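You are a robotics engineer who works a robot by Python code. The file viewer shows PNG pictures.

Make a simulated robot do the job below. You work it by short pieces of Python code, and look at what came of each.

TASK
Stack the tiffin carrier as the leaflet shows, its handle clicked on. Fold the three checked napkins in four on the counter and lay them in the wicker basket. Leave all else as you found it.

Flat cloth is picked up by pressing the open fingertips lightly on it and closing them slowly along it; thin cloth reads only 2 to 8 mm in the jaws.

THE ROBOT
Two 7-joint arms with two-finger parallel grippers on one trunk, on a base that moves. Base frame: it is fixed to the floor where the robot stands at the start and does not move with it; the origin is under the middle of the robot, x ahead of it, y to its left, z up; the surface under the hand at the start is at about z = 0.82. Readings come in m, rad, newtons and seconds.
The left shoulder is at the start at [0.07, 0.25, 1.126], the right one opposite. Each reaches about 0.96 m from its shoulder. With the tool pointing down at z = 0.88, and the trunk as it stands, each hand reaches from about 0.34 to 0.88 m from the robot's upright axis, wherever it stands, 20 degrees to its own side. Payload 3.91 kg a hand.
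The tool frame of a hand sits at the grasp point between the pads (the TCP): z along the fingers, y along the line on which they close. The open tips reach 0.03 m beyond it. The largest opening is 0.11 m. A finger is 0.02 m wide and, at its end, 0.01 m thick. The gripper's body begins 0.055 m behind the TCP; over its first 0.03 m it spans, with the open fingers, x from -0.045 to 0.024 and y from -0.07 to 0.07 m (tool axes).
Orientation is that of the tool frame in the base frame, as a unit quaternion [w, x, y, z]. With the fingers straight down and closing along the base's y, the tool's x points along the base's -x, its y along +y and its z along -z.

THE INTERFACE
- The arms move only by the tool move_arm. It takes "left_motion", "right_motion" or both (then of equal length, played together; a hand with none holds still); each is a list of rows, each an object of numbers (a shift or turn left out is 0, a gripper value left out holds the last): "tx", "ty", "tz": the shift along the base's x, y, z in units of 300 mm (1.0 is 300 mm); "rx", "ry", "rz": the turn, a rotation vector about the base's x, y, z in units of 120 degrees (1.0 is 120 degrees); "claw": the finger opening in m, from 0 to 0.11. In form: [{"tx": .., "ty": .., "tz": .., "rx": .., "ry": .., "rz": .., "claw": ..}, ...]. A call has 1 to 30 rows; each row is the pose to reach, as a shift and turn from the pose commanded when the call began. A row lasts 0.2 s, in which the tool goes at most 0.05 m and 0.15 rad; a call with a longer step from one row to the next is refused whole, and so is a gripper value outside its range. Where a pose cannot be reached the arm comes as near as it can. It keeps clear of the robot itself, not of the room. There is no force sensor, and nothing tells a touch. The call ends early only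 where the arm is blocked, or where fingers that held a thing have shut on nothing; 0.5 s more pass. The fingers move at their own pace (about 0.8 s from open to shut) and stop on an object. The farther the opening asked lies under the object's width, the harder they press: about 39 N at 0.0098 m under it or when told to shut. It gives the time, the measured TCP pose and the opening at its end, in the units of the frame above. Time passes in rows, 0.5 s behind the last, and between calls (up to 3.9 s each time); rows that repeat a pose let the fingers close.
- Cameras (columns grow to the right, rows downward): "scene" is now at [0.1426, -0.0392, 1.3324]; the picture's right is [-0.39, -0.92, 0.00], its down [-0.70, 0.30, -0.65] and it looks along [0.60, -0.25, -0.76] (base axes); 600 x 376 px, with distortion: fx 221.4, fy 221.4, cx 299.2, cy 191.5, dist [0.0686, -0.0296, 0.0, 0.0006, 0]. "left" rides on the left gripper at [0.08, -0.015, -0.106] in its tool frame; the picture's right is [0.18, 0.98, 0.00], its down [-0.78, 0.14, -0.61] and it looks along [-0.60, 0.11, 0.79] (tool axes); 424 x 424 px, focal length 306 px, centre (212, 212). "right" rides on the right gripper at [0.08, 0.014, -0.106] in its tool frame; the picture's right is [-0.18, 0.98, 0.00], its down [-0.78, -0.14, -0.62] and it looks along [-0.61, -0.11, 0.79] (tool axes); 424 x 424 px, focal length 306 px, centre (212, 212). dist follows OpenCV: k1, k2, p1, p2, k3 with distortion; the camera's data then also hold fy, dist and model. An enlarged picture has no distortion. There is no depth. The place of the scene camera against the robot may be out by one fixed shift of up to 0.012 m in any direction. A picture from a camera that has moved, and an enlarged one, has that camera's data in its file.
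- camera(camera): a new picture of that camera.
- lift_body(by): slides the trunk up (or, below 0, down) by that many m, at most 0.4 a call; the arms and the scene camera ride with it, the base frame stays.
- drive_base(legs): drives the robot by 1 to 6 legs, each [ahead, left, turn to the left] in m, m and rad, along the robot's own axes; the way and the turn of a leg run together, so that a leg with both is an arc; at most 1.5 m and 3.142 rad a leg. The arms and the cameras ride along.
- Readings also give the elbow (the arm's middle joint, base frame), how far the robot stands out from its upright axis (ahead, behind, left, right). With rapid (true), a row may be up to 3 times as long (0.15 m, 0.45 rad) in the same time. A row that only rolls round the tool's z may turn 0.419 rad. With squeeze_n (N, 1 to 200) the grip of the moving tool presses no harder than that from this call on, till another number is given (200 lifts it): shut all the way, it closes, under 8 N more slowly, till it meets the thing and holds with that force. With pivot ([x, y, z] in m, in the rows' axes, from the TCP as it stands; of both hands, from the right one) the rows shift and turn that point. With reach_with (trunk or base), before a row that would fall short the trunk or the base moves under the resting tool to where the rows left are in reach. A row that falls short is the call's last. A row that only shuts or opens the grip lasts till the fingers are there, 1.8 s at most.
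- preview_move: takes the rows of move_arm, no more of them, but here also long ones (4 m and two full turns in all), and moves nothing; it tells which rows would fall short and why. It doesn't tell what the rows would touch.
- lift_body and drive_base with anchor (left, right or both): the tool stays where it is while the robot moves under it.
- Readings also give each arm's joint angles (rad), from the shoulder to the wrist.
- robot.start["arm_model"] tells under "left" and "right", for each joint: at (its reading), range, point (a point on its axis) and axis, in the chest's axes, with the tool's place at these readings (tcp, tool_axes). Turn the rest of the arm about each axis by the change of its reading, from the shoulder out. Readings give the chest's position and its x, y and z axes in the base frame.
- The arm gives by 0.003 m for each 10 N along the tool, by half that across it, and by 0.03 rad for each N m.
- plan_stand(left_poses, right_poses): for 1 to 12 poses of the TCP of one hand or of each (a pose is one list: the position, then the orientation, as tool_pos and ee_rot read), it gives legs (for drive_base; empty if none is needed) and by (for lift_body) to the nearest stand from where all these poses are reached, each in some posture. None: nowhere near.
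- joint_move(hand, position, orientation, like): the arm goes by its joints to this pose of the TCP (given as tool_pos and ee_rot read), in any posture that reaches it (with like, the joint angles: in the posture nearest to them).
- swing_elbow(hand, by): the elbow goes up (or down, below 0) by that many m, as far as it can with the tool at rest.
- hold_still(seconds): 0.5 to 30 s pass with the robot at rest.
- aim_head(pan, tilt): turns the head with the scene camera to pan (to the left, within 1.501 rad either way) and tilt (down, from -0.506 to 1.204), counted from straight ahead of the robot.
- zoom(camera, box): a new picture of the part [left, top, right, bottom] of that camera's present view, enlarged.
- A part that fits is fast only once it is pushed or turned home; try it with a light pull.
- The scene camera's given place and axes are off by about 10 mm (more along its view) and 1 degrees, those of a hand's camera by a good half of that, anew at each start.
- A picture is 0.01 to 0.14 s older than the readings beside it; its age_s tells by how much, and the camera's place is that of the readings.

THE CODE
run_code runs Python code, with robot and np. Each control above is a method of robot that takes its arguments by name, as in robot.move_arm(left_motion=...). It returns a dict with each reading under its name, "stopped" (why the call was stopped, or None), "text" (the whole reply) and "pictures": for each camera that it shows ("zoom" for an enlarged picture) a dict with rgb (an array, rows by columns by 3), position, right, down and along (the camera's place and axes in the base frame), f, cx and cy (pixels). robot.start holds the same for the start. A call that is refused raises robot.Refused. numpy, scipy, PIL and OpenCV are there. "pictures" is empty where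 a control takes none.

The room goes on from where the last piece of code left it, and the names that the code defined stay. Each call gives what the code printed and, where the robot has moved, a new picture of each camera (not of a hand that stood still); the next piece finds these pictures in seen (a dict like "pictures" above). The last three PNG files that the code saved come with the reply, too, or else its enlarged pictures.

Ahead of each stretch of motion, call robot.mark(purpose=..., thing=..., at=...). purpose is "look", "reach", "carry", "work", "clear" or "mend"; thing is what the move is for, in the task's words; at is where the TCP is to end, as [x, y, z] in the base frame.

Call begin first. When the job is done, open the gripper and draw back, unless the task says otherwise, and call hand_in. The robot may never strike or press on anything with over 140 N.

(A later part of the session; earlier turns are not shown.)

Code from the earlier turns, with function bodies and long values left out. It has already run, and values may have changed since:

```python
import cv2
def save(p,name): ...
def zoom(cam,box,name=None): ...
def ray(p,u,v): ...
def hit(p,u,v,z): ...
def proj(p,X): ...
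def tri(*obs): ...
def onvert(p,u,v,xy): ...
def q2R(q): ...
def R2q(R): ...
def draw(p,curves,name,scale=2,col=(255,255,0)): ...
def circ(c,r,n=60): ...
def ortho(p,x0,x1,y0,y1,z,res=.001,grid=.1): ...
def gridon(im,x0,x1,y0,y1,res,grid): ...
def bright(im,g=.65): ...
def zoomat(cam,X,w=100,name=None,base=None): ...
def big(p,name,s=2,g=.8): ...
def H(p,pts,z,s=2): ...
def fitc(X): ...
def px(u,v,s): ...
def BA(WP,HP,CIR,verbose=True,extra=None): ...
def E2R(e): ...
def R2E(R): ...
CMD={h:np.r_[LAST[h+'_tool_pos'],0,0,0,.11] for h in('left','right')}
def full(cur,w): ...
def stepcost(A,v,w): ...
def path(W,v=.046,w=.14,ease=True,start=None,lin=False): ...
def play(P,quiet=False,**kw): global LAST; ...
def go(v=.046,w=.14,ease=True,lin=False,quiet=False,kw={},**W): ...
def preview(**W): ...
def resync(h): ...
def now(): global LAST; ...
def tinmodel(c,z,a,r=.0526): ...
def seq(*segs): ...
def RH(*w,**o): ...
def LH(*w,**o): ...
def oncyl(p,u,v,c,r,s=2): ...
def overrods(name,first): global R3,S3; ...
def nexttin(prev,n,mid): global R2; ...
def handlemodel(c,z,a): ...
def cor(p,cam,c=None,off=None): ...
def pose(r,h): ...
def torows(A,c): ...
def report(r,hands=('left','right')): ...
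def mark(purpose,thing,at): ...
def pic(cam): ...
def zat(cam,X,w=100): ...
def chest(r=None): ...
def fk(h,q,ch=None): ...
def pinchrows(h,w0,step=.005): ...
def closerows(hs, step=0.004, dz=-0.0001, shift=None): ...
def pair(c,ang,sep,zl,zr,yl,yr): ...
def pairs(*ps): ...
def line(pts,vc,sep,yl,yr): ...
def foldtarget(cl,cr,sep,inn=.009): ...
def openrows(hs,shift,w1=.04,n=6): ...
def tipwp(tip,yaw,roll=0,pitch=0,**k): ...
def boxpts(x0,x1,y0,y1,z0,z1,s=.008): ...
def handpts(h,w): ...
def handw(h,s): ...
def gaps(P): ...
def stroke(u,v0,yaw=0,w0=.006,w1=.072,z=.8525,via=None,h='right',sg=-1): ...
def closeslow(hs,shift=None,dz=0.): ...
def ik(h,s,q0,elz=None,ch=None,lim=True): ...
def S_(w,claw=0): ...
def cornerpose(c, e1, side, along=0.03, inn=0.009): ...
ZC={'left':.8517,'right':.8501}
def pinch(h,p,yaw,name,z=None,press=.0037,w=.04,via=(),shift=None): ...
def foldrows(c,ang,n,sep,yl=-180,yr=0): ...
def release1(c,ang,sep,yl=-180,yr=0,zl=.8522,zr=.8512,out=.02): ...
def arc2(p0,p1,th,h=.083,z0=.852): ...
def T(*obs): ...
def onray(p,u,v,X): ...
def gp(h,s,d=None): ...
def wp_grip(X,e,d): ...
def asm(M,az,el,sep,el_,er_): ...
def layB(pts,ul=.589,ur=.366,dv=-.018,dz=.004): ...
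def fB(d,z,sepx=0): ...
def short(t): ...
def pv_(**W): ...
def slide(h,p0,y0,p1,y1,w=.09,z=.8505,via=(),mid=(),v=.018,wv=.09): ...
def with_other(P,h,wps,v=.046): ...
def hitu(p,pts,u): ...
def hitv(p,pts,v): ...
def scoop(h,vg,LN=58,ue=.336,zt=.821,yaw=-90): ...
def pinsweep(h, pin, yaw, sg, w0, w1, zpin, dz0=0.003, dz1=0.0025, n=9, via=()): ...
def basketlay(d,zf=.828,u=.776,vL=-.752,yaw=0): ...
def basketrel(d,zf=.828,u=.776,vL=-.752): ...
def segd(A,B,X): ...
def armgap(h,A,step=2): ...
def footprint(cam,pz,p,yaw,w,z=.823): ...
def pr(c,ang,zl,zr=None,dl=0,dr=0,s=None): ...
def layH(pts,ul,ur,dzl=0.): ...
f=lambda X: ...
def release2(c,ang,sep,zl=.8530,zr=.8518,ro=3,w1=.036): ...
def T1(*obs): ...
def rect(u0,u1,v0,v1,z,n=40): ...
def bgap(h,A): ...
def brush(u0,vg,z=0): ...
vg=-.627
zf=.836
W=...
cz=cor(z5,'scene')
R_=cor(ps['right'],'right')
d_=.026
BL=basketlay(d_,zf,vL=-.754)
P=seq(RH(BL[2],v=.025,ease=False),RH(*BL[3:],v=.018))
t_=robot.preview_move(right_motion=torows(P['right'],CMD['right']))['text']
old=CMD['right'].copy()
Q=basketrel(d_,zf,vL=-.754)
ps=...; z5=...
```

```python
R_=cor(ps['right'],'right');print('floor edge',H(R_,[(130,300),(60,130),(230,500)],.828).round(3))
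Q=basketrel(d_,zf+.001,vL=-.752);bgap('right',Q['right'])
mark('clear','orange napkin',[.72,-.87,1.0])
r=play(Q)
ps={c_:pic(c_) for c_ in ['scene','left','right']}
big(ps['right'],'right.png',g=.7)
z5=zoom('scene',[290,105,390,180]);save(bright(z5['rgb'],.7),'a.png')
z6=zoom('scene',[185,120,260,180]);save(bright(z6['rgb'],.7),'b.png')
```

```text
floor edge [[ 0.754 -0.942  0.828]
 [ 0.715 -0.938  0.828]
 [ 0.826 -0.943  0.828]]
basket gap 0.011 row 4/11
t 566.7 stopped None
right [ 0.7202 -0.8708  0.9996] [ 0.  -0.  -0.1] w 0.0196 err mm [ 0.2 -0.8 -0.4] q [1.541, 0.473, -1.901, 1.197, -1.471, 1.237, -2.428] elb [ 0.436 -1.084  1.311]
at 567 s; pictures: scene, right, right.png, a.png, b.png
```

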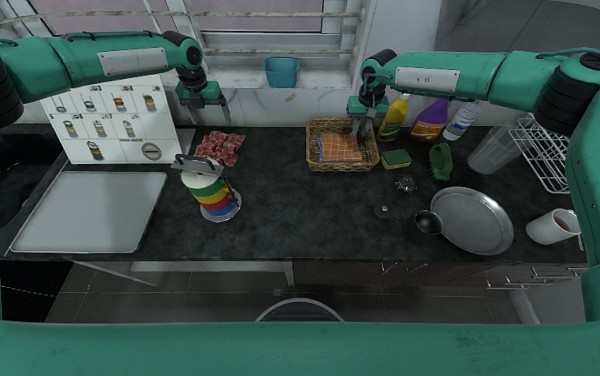

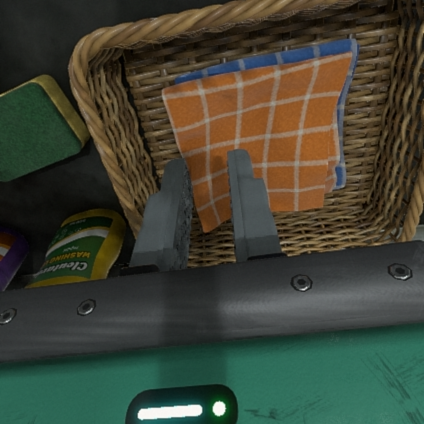

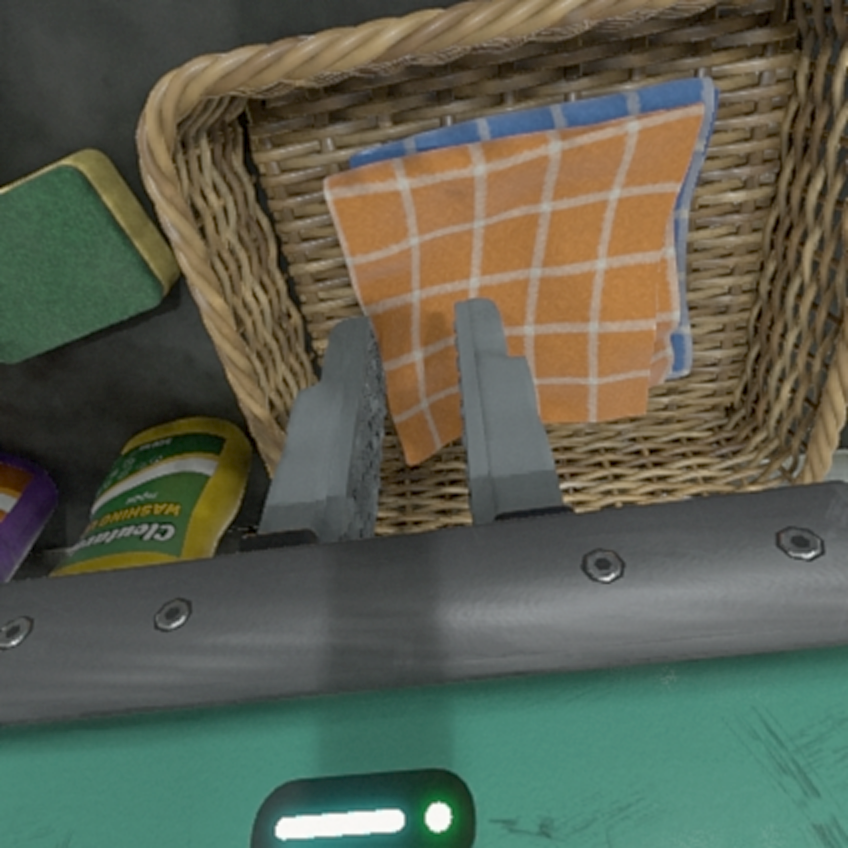

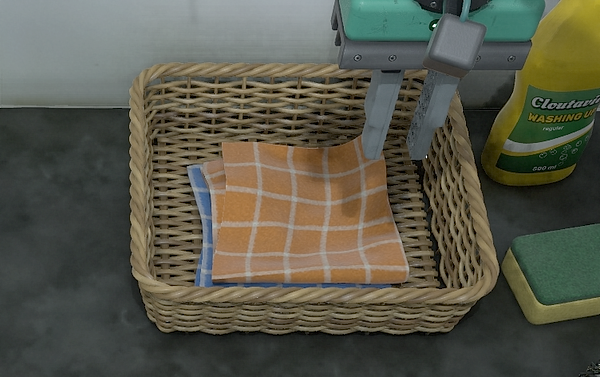

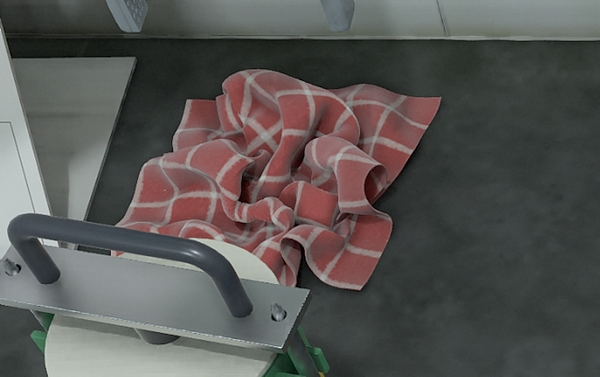

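```python
pl=pic('left');L=cor(pl,'left');cz=cor(z6,'scene')
zl=zoom('left',[60,0,290,150]);save(bright(cv2.resize(zl['rgb'],None,fx=2,fy=2,interpolation=cv2.INTER_CUBIC),.55),'a.png');print(zl['rgb'].shape)
print('L',H(L,[(177,234),(245,218),(157,110),(468,259),(428,240),(492,212),(345,267),(108,165)],.822).round(3))
print('S',H(cz,[(360,290),(320,280),(391,222),(441,97),(186,99),(112,232),(133,57)],.822,s=1).round(3))
```

```text
(424, 424, 3)
L [[ 0.674 -0.253  0.822]
 [ 0.689 -0.288  0.822]
 [ 0.734 -0.247  0.822]
 [ 0.688 -0.41   0.822]
 [ 0.695 -0.386  0.822]
 [ 0.716 -0.416  0.822]
 [ 0.671 -0.343  0.822]
 [ 0.704 -0.221  0.822]]
S [[ 0.697 -0.406  0.822]
 [ 0.705 -0.38   0.822]
 [ 0.752 -0.417  0.822]
 [ 0.864 -0.436  0.822]
 [ 0.863 -0.26   0.822]
 [ 0.745 -0.239  0.822]
 [ 0.905 -0.214  0.822]]
at 567 s; pictures: a.png
```

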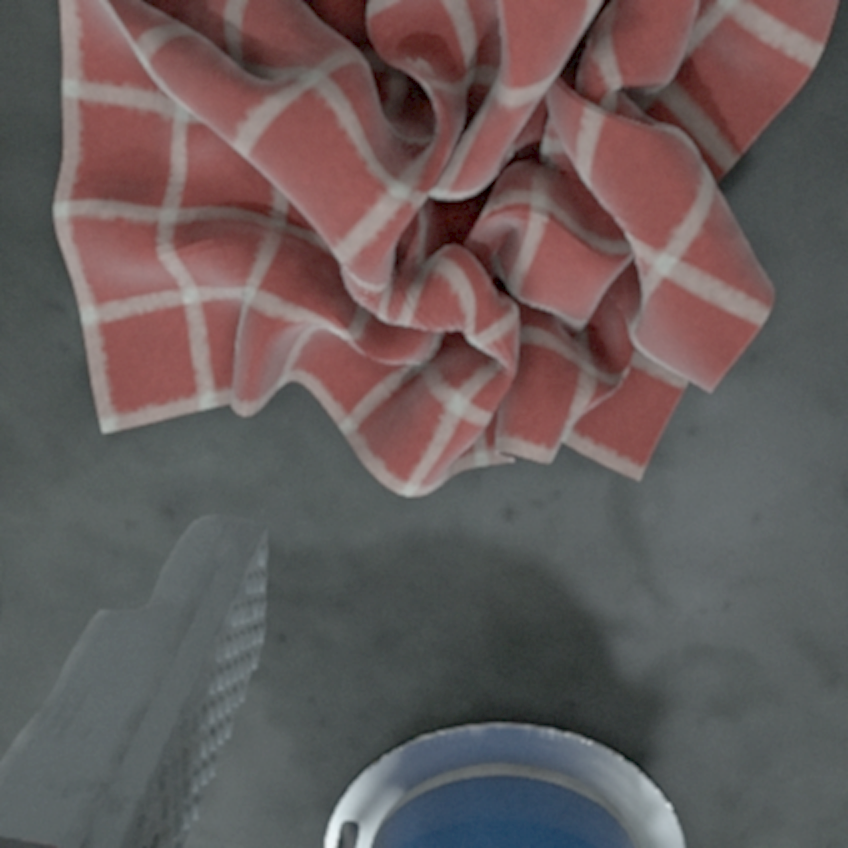

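```python
W=dict(left=[dict(p=[.712,-.345,.96],yaw=-176,claw=.11),dict(p=[.700,-.333,.895],yaw=-174.5)])
P=path(W,v=.035);gaps(P);g=armgap('left',P['left'])
t_=robot.preview_move(left_motion=torows(P['left'],CMD['left']))['text'];print(t_)
old=CMD['left'].copy();print(armgap('left',np.array([full(old,dict(p=p,yaw=-175)) for p in [[.70,-.333,.895],[.70,-.333,.85],[.70,-.42,.85],[.69,-.5,.85],[.65,-.58,.85]]]),step=1))
if 'every row' in t_ and g>.035:
    mark('reach','red napkin',[.70,-.333,.851])
    r=play(P)
    pl=pic('left');big(pl,'left.png',g=.55)
    footprint('left',pl,[.70,-.333],-174.5,.11)
```

```text
gap hands 0.367 (row 0/6), to carrier 0.067
arm-carrier gap 0.062 elbow [ 0.406 -0.203  1.27 ] last elbow [ 0.406 -0.203  1.27 ] maxerr 0.0000
every row is in reach
arm-carrier gap 0.017 elbow [ 0.431 -0.261  1.239] last elbow [ 0.455 -0.337  1.241] maxerr 0.0000
0.01668985420258471
t 568.4 stopped None
left [ 0.6995 -0.334   0.8952] [-174.8   -0.2    0.2] w 0.1081 err mm [-0.5 -1.   0.2] q [1.426, 0.621, -2.014, 1.117, 1.705, -1.042, -2.566] elb [ 0.401 -0.201  1.272]
at 568 s; pictures: scene, left, left.png, l.png
```

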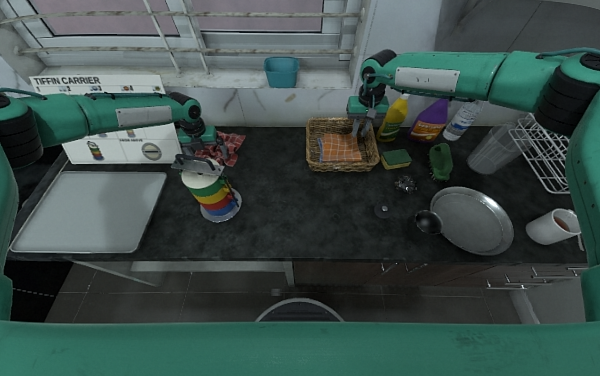

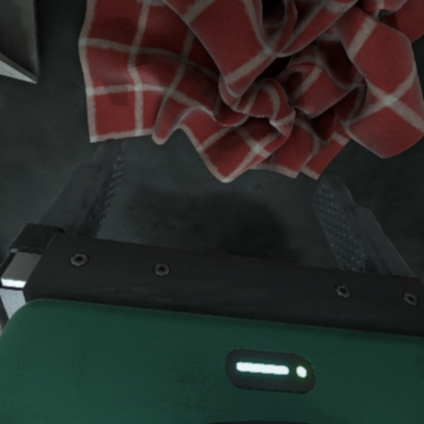

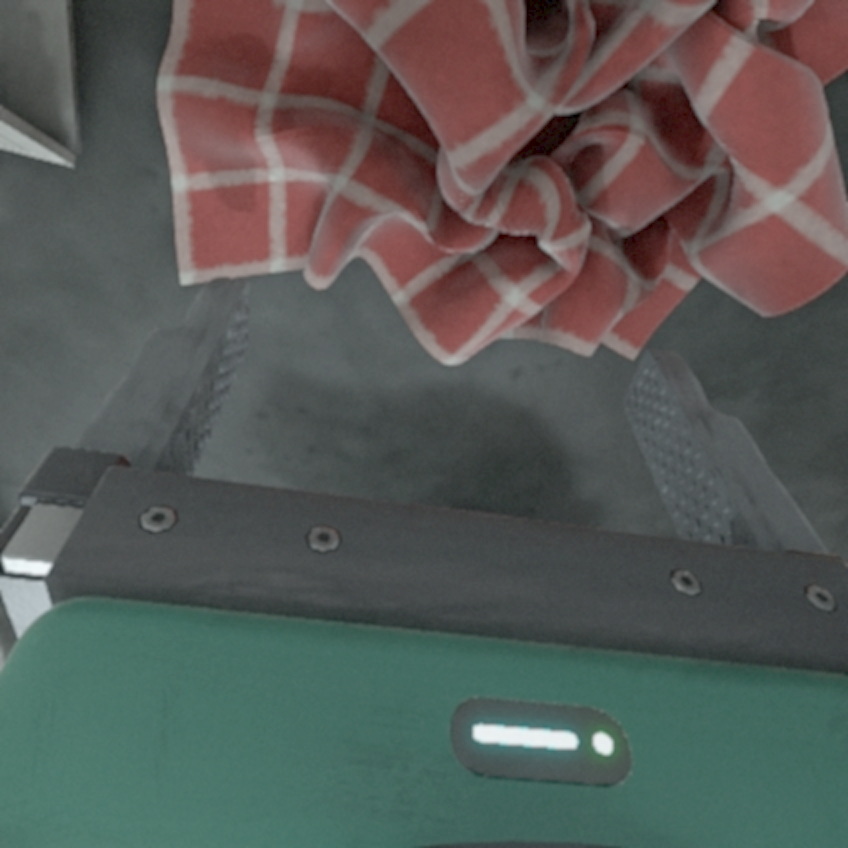

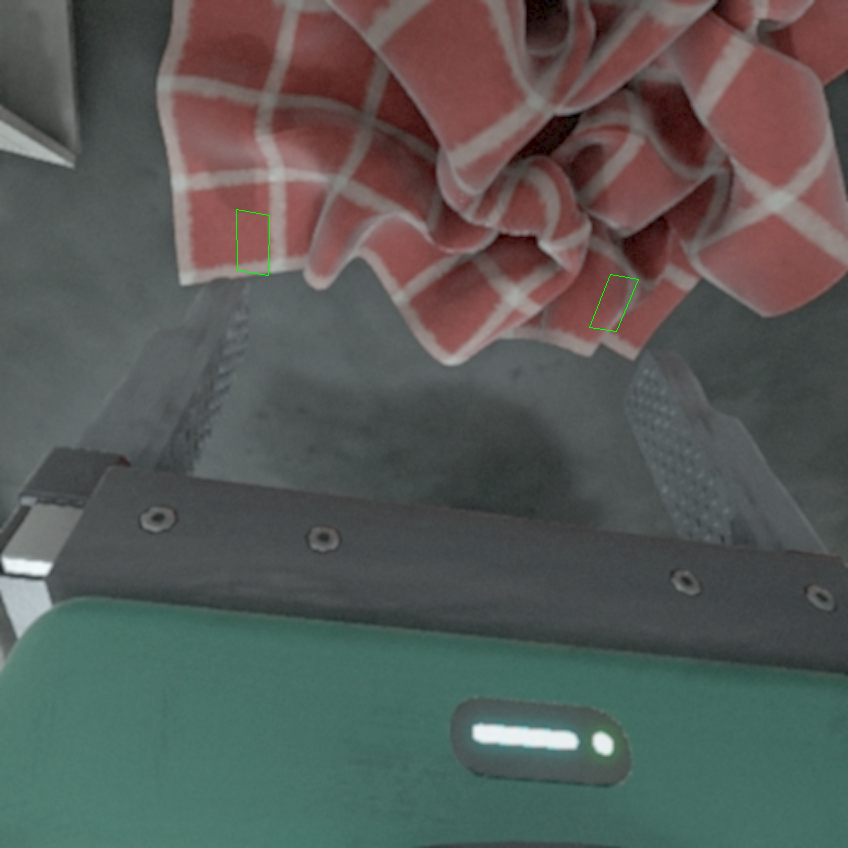

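```python
LAST=robot.swing_elbow(hand='left',by=.08);report(LAST,('left',))
pts=[dict(p=[.701,-.40,.851]),dict(p=[.695,-.48,.851]),dict(p=[.665,-.555,.851],yaw=-172),dict(p=[.58,-.635,.851],yaw=-170),dict(p=[.49,-.705,.851],yaw=-174)]
P=seq(LH(dict(p=[.700,-.334,.866]),v=.02,ease=False),LH(dict(z=.851),v=.008,ease=False),LH(*pts,dict(p=[.44,-.745,.851],yaw=-180),v=.02))
gaps(P);armgap('left',P['left'],step=1);print(len(P['left']));bgap('left',P['left'])
print(robot.preview_move(left_motion=torows(P['left'][::2],CMD['left']))['text'])
```

```text
t 569.7 stopped None
left [ 0.6997 -0.3332  0.8949] [-174.4   -0.3    0.3] w 0.1081 err mm [-0.3 -0.2 -0.1] q [1.625, 0.485, -2.491, 1.115, 2.129, -0.822, -2.665] elb [ 0.431 -0.244  1.332]
gap hands 0.126 (row 26/32), to carrier 0.059
arm-carrier gap 0.037 elbow [ 0.449 -0.285  1.294] last elbow [ 0.452 -0.545  1.353] maxerr 0.0000
32
basket gap 0.032 row 19/32
every row is in reach
at 570 s; pictures: scene
```

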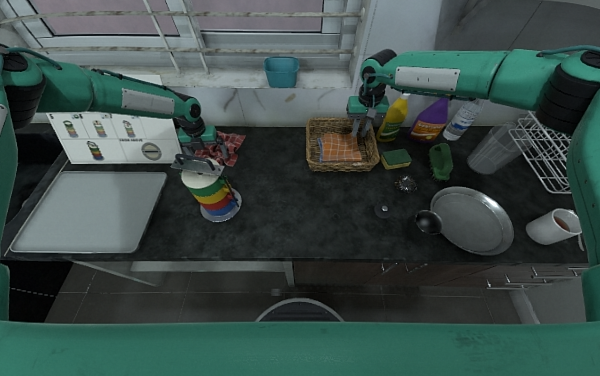

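```python
mark('reach','red napkin',[.70,-.334,.851])
r=play(seq(LH(dict(p=[.7005,-.3335,.866]),v=.02,ease=False),LH(dict(z=.8512),v=.0075,ease=False)))
ez=pose(r,'left')[0][2]-CMD['left'][2];print('press',ez)
pl=pic('left');big(pl,'a.png',g=.55)
zs=.8512+ez-.003 if ez>.0008 else .8495
print(zs)
if ez<.006:
    mark('carry','red napkin',[.44,-.745,zs])
    r=play(seq(LH(dict(p=[.7005,-.340,zs]),one=True),LH(dict(p=[.701,-.41,zs]),dict(p=[.693,-.49,zs]),dict(p=[.665,-.555,zs],yaw=-170),v=.02,ease=False)))
    pl=pic('left');big(pl,'left.png',g=.55)
    z6=zoom('scene',[200,110,330,220]);save(bright(z6['rgb'],.7),'b.png')
```

```text
t 571.0 stopped None
left [ 0.7003 -0.3342  0.8524] [-174.7   -0.2    0.1] w 0.1081 err mm [-0.2 -0.7  1.2] q [1.468, 0.508, -2.3, 1.019, 1.962, -0.869, -2.648] elb [ 0.424 -0.238  1.278]
press 0.0011999999999999789
0.8493999999999999
t 574.2 stopped None
left [ 0.6655 -0.5564  0.8524] [-170.     0.3   -0.1] w 0.1081 err mm [ 0.5 -1.4  3. ] q [1.415, 0.26, -2.143, 1.148, 1.681, -0.949, -2.068] elb [ 0.455 -0.332  1.258]
at 574 s; pictures: scene, left, a.png, left.png, b.png
```

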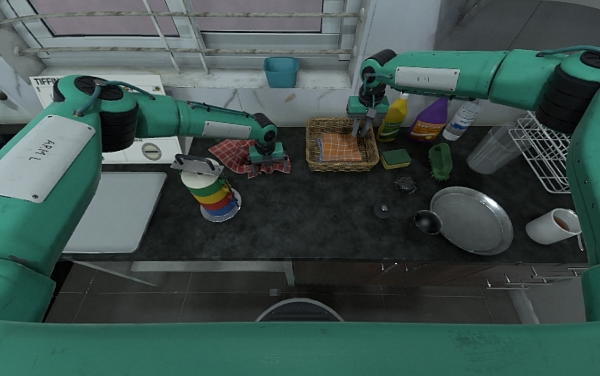

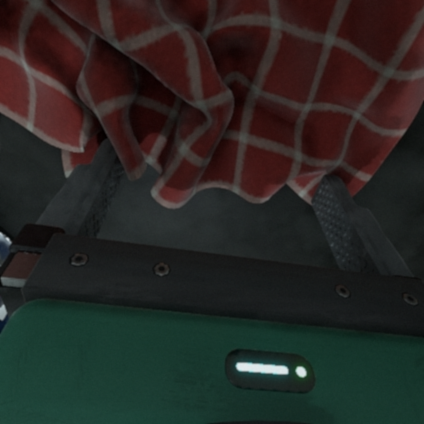

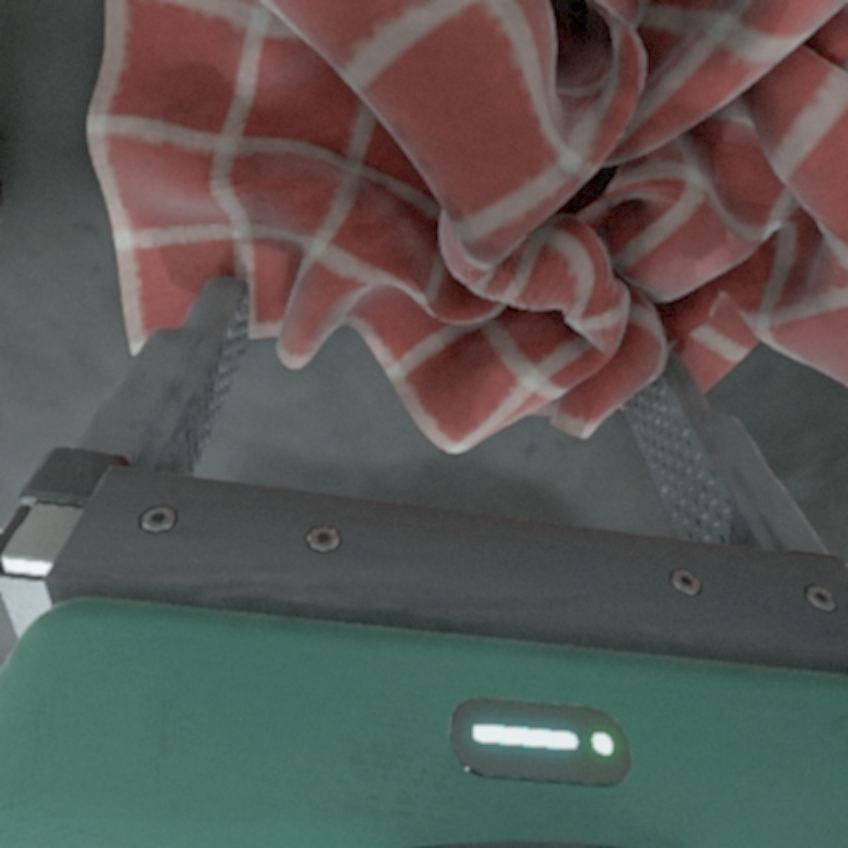

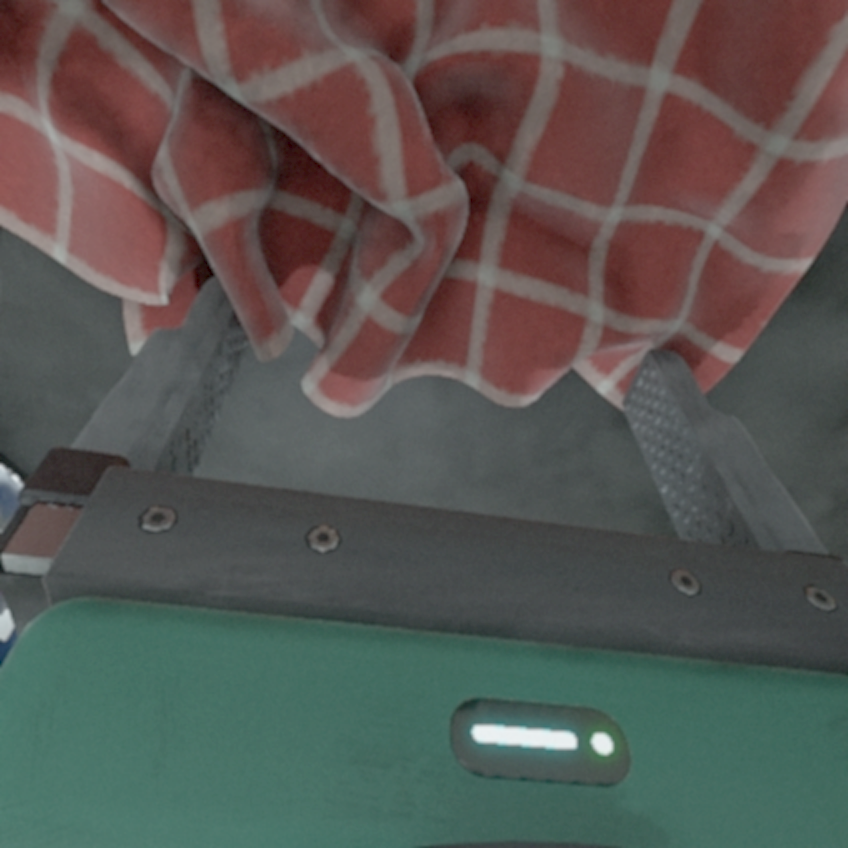

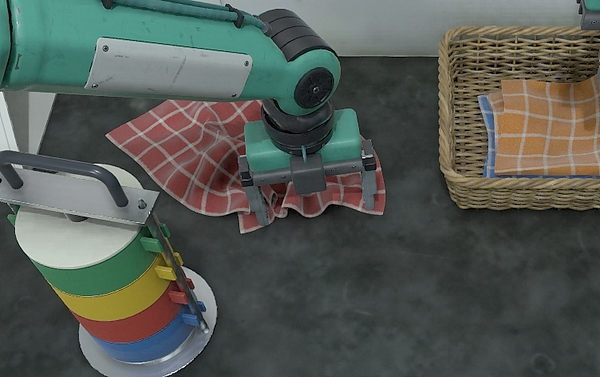

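```python
PL=path(dict(left=[dict(p=[.60,-.62,zs],yaw=-166),dict(p=[.52,-.68,zs],yaw=-170),dict(p=[.41,-.715,zs],yaw=-180)]),v=.022)
P=with_other(PL,'right',[dict(p=[.58,-.93,1.01]),dict(p=[.44,-.94,1.0],claw=.04)],v=.024)
gaps(P);armgap('left',P['left']);bgap('left',P['left']);bgap('right',P['right']);print(len(P['left']))
t_=robot.preview_move(**{h+'_motion':torows(P[h],CMD[h]) for h in P})['text'];print(t_)
if 'every row' in t_:
    mark('carry','red napkin',[.41,-.715,zs])
    r=play(P)
    ps={c_:pic(c_) for c_ in ['left','right']}
    big(ps['left'],'left.png',g=.55);big(ps['right'],'right.png',g=.7)
    z6=zoom('scene',[240,150,380,270]);save(bright(z6['rgb'],.7),'b.png')
```

```text
gap hands 0.109 (row 15/16), to carrier 0.088
arm-carrier gap 0.032 elbow [ 0.457 -0.337  1.254] last elbow [ 0.467 -0.427  1.266] maxerr 0.0000
basket gap 0.029 row 3/16
basket gap 0.086 row 2/16
16
every row is in reach
t 578.1 stopped None
left [ 0.4095 -0.7173  0.8521] [179.9   0.2  -0.2] w 0.1081 err mm [-0.5 -2.3  2.7] q [1.436, 0.028, -2.227, 1.731, 1.278, -0.958, -1.3] elb [ 0.466 -0.424  1.263]
right [ 0.439  -0.9413  1.    ] [-0.1 -0.3 -0.3] w 0.0409 err mm [-1.  -1.3 -0. ] q [1.648, 1.019, -2.086, 2.194, -1.82, 1.189, -1.925] elb [ 0.297 -1.251  1.336]
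at 578 s; pictures: scene, right, left, left.png, right.png, b.png
```

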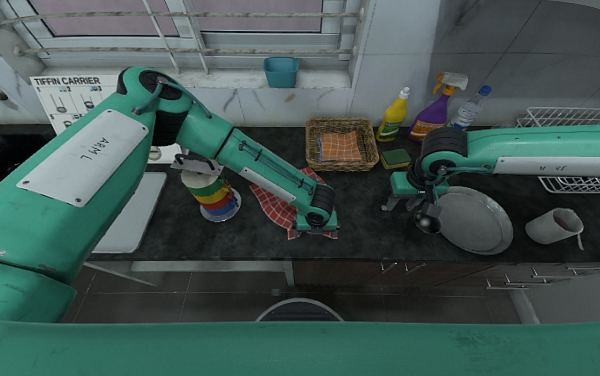

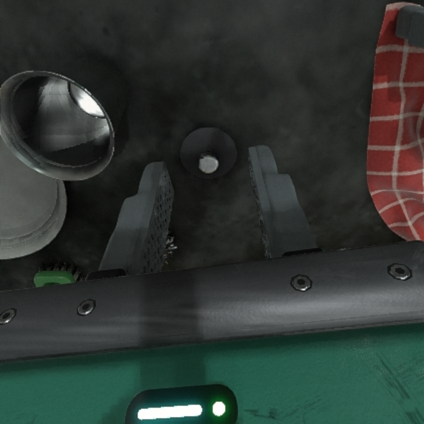

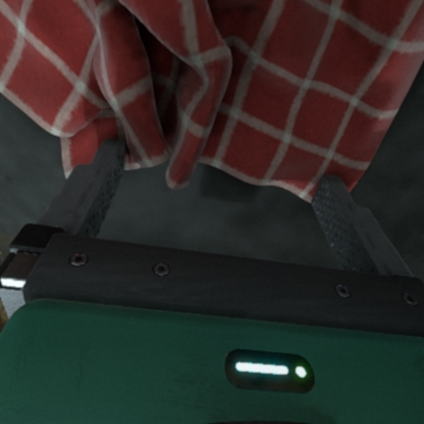

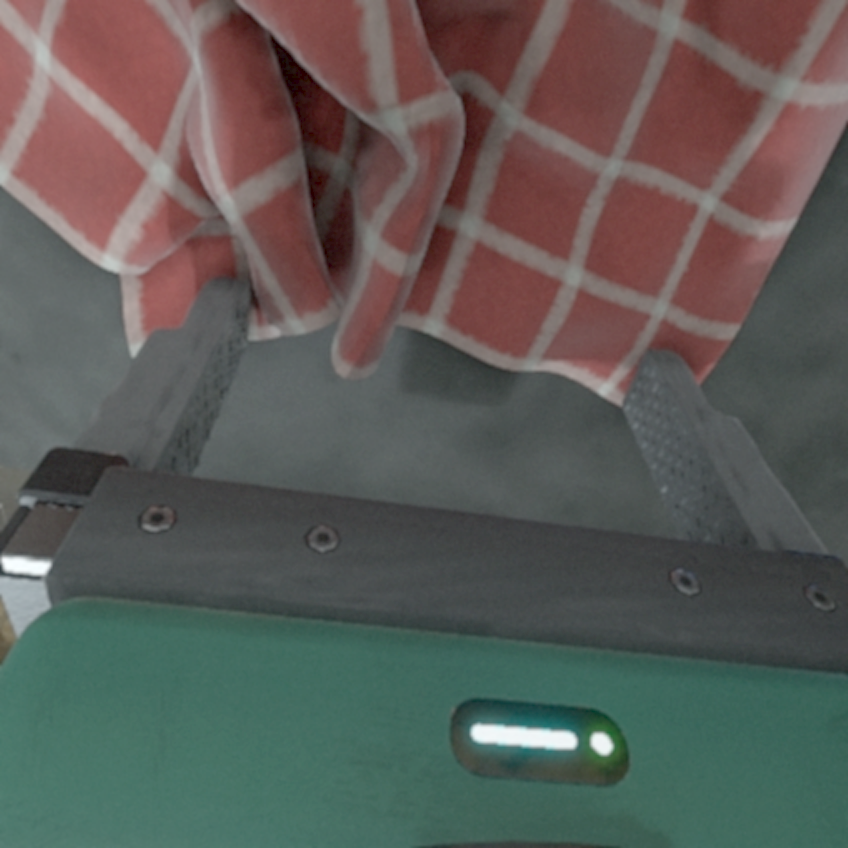

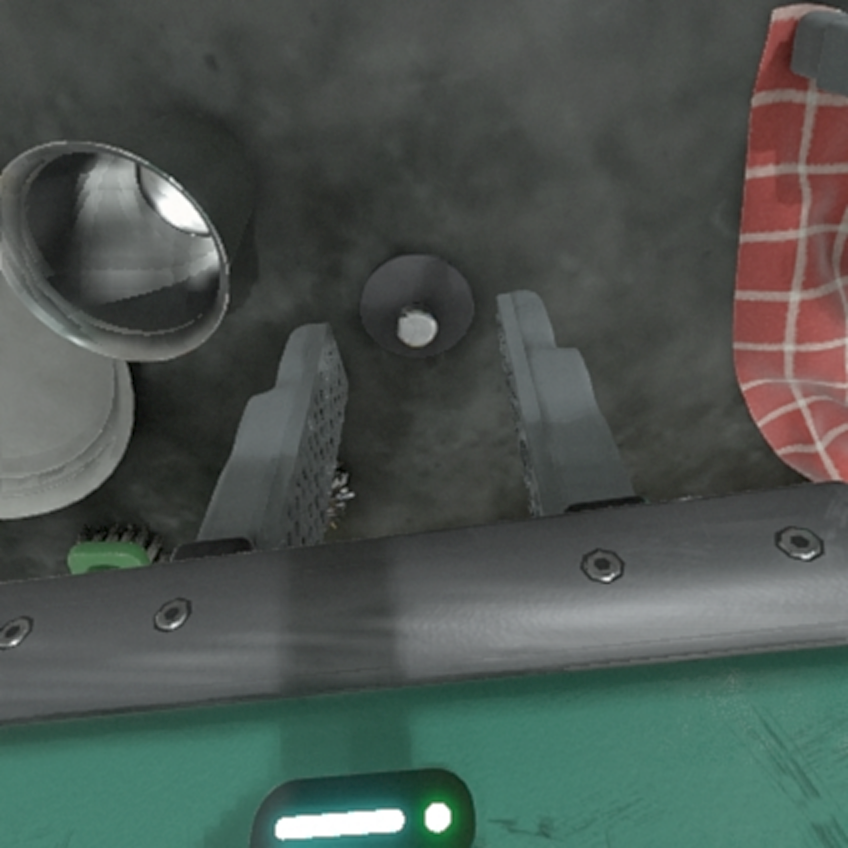

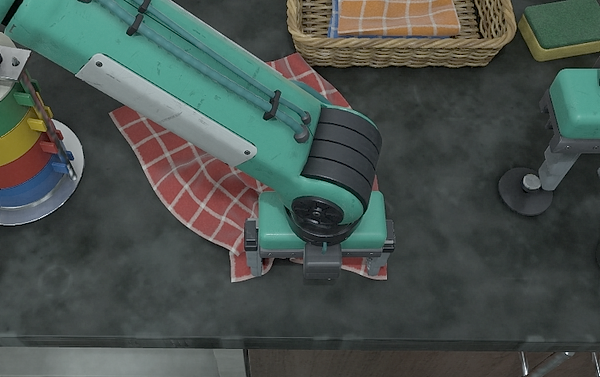

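```python
def onF1(u,v,z,ro,w=.11):
    return tipwp(np.array([u,v,z])+(w/2+.005)*np.array([0,-np.cos(np.radians(ro)),np.sin(np.radians(ro))]),-180,roll=ro,claw=w)
PL=seq(LH(onF1(.41,-.655,.8194,4),onF1(.41,-.652,.8198,12),v=.012,w=.08,ease=False),LH(onF1(.408,-.62,.8198,13),onF1(.405,-.572,.8198,13),v=.018),
       LH(onF1(.405,-.572,.835,9,.09),dict(p=[.402,-.582,.89],roll=0,claw=.04),v=.018,ease=False))
N=len(PL['left']);PR=path(dict(right=[dict(p=[.42,-.88,.98]),dict(p=[.402,-.79,.92])]),v=.026)['right'];k=N-len(PR)
P=dict(left=PL['left'],right=np.vstack([np.repeat(CMD['right'][None],k,0),PR]))
print(N,k);gaps(P);armgap('left',P['left'],1)
t_=robot.preview_move(**{h+'_motion':torows(P[h],CMD[h]) for h in P})['text'];print(t_)
```

```text
12 3
gap hands 0.075 (row 10/12), to carrier 0.083
arm-carrier gap 0.070 elbow [ 0.445 -0.289  1.272] last elbow [ 0.452 -0.299  1.314] maxerr 0.0000
every row is in reach
at 578 s; pictures: scene
```

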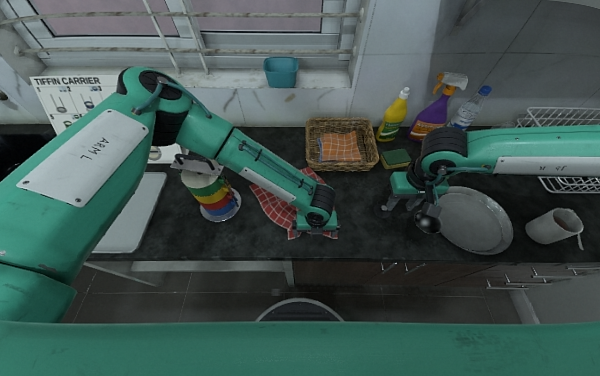

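```python
mark('work','red napkin',[.402,-.582,.89])
r=play(P)
ps={c_:pic(c_) for c_ in ['left','right']}
big(ps['left'],'left.png',g=.55);big(ps['right'],'right.png',g=.7)
z6=zoom('scene',[240,150,380,270]);save(bright(z6['rgb'],.7),'b.png')
```

```text
t 581.8 stopped None
left [ 0.4019 -0.5821  0.8897] [179.9   0.    0. ] w 0.0395 err mm [-0.1 -0.1 -0.3] q [1.492, 0.405, -2.227, 2.032, 1.143, -1.007, -1.367] elb [ 0.441 -0.276  1.286]
right [ 0.4014 -0.7909  0.9203] [ 0.  -0.2 -0.2] w 0.0409 err mm [-0.6 -0.9  0.3] q [1.417, 0.588, -2.065, 2.124, -2.023, 1.169, -1.477] elb [ 0.408 -1.126  1.266]
at 582 s; pictures: scene, right, left, left.png, right.png, b.png
```

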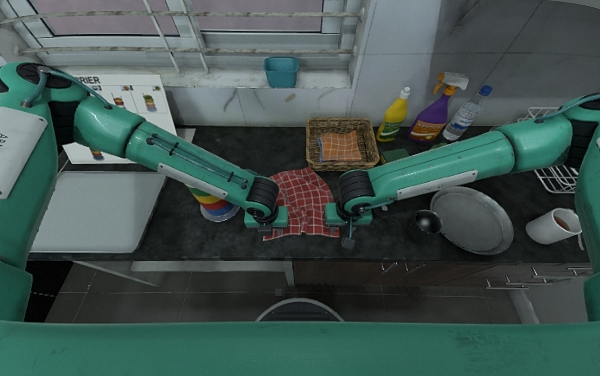

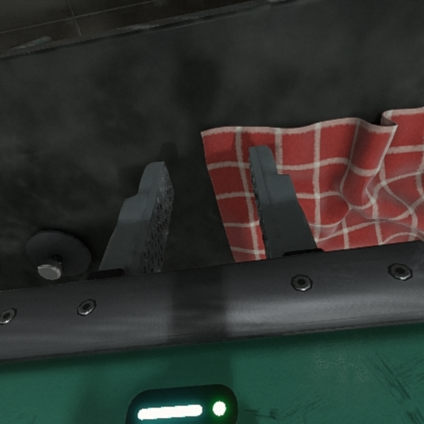

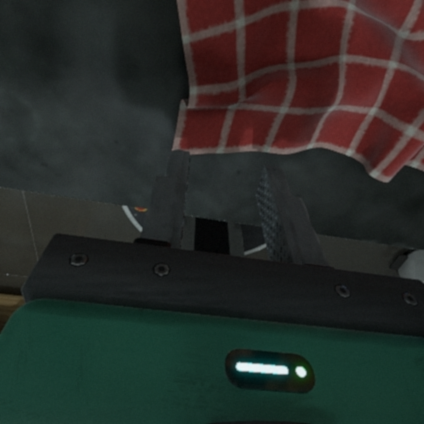

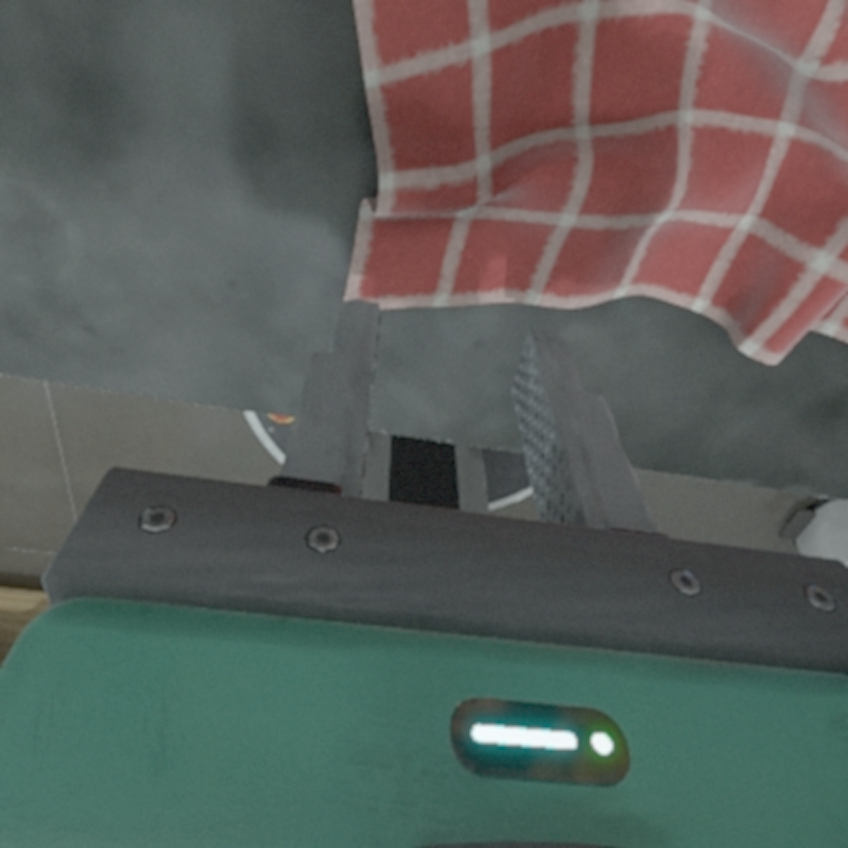

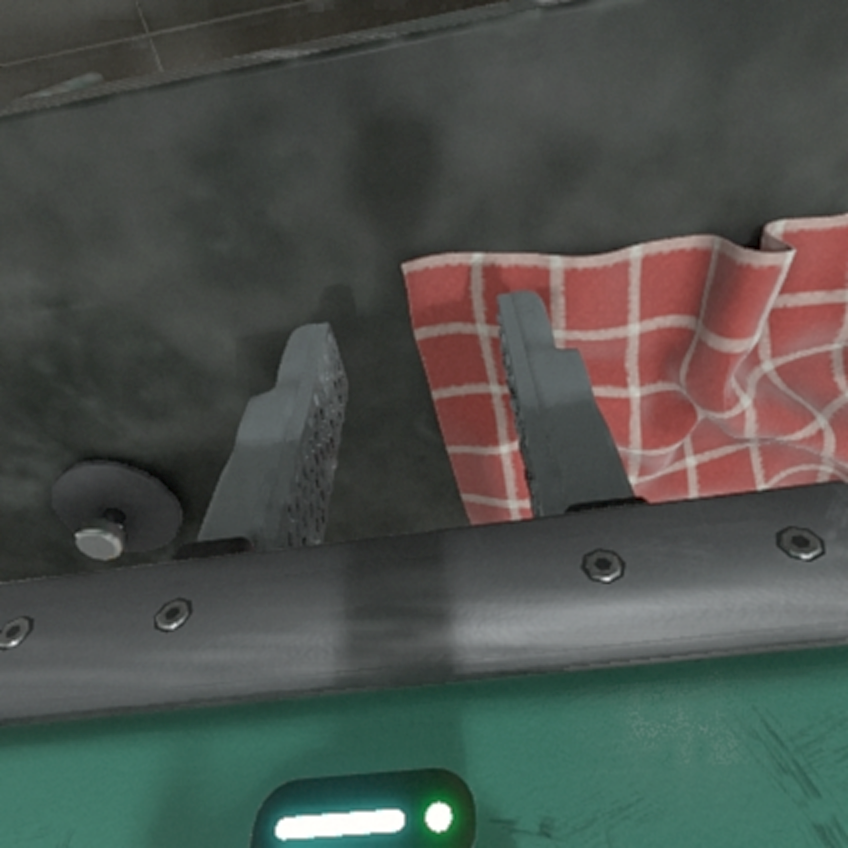

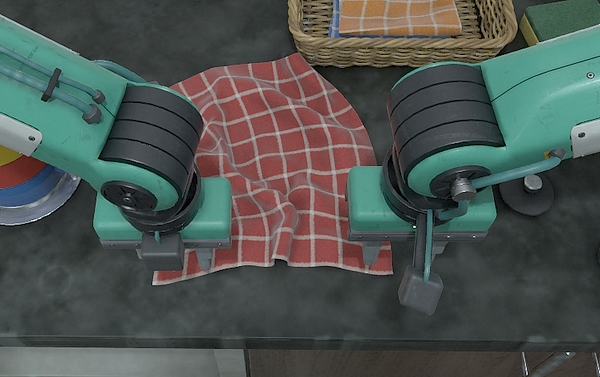

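```python
L=cor(ps['left'],'left');R_=cor(ps['right'],'right')
A=H(L,[(343,300),(560,306),(362,203)],.822);B=H(R_,[(402,264),(575,257),(416,332)],.8215);print(A.round(3),B.round(3))
pL,aL=cornerpose(*A,along=.031,inn=.0095);pR,aR=cornerpose(*B,along=.031,inn=.0095);print(pL,aL,pR,aR)
yL=aL+90-180;yR=aR-90;print(yL,yR,np.linalg.norm(pL-pR))
footprint('left',ps['left'],pL,yL,.04);footprint('right',ps['right'],pR,yR,.04)
print(ZC)
```

```text
[[ 0.39  -0.551  0.822]
 [ 0.401 -0.622  0.822]
 [ 0.423 -0.553  0.822]] [[ 0.409 -0.799  0.822]
 [ 0.417 -0.739  0.822]
 [ 0.436 -0.799  0.822]]
[ 0.4047 -0.5825] -81.46802239632149 [ 0.4224 -0.7686] 82.38596042965361
-171.4680223963215 -7.614039570346392 0.18687431623576223
{'left': 0.8517, 'right': 0.8501}
at 582 s; pictures: l.png, r.png
```

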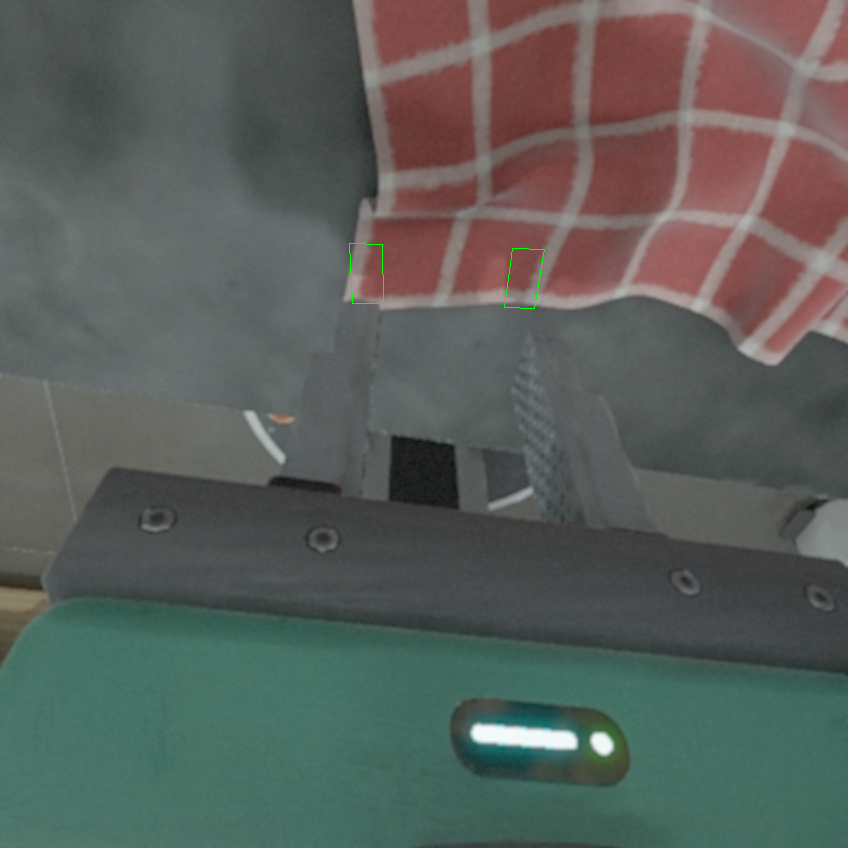

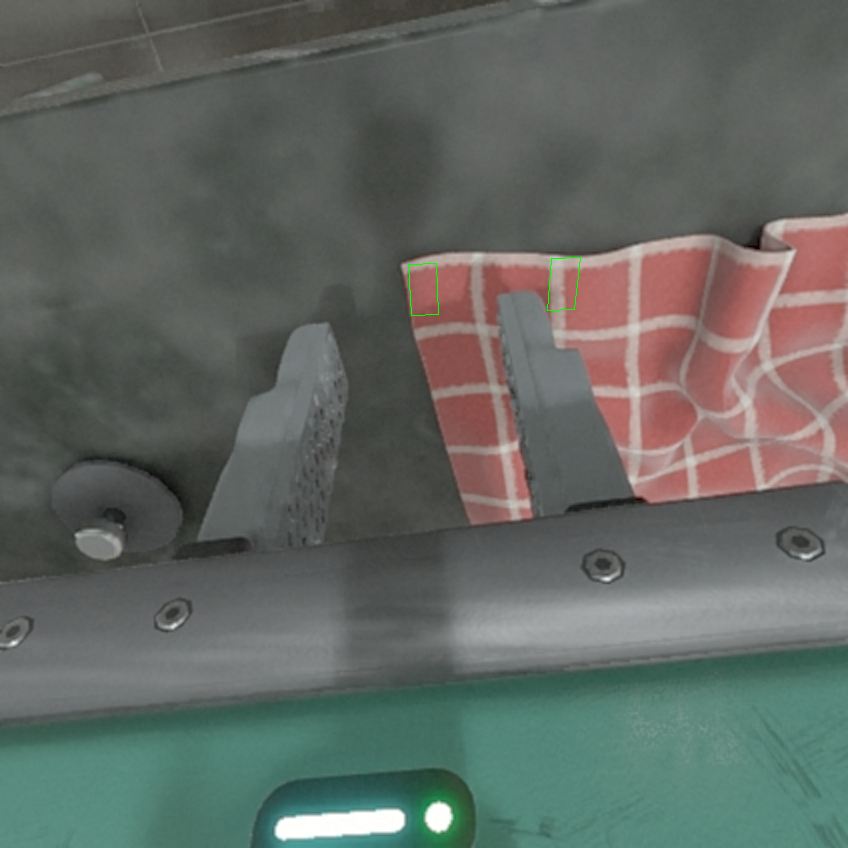

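```python
pL,aL=cornerpose(*A,along=.033,inn=.0095);pR,aR=cornerpose(*B,along=.032,inn=.0095)
P=seq((dict(left=[dict(p=[*pL,.864],yaw=yL)],right=[dict(p=[*pR,.863],yaw=yR)]),dict(v=.02,ease=False)),(dict(left=[dict(z=.8493)],right=[dict(z=.8483)]),dict(v=.007,ease=False)))
g=gaps(P)
eL=np.array([np.cos(np.radians(aL)),np.sin(np.radians(aL)),0]);eR=np.array([np.cos(np.radians(aR)),np.sin(np.radians(aR)),0])
mark('reach','red napkin',[*pL,.85])
r=play(P)
C=closeslow(['left','right'],shift=dict(left=eL*.011,right=eR*.011));g=gaps(C)
ezs=[pose(r,h)[0][2]-CMD[h][2] for h in('left','right')]
if g[0]>.024 and min(ezs)>.0018:
    r=play(C)
ps={c_:pic(c_) for c_ in ['left','right']}
big(ps['left'],'left.png',g=.55);big(ps['right'],'right.png',g=.7)
```

```text
gap hands 0.051 (row 3/7), to carrier 0.070
t 583.9 stopped None
left [ 0.4049 -0.585   0.8525] [-171.7   -0.2   -0.1] w 0.0395 err mm [-0.1 -0.4  3.2] q [1.403, 0.391, -2.22, 1.944, 1.101, -0.995, -1.25] elb [ 0.438 -0.281  1.253]
right [ 0.4219 -0.7678  0.8508] [-7.4 -0.1 -0.2] w 0.04 err mm [-0.6 -0.2  2.5] q [1.283, 0.496, -2.058, 1.92, -2.077, 1.11, -1.398] elb [ 0.414 -1.094  1.217]
gap hands 0.030 (row 8/10), to carrier 0.071
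t 591.0 stopped None
left [ 0.4066 -0.5955  0.8525] [-171.7    0.1   -0.1] w 0.002 err mm [-0.1 -0.1  3.2] q [1.396, 0.368, -2.208, 1.932, 1.103, -1.005, -1.239] elb [ 0.442 -0.291  1.251]
right [ 0.4232 -0.7574  0.8509] [-7.3 -0.2 -0.3] w 0.0017 err mm [-0.8 -0.8  2.6] q [1.279, 0.469, -2.051, 1.906, -2.07, 1.119, -1.391] elb [ 0.418 -1.085  1.214]
at 591 s; pictures: scene, right, left, left.png, right.png
```

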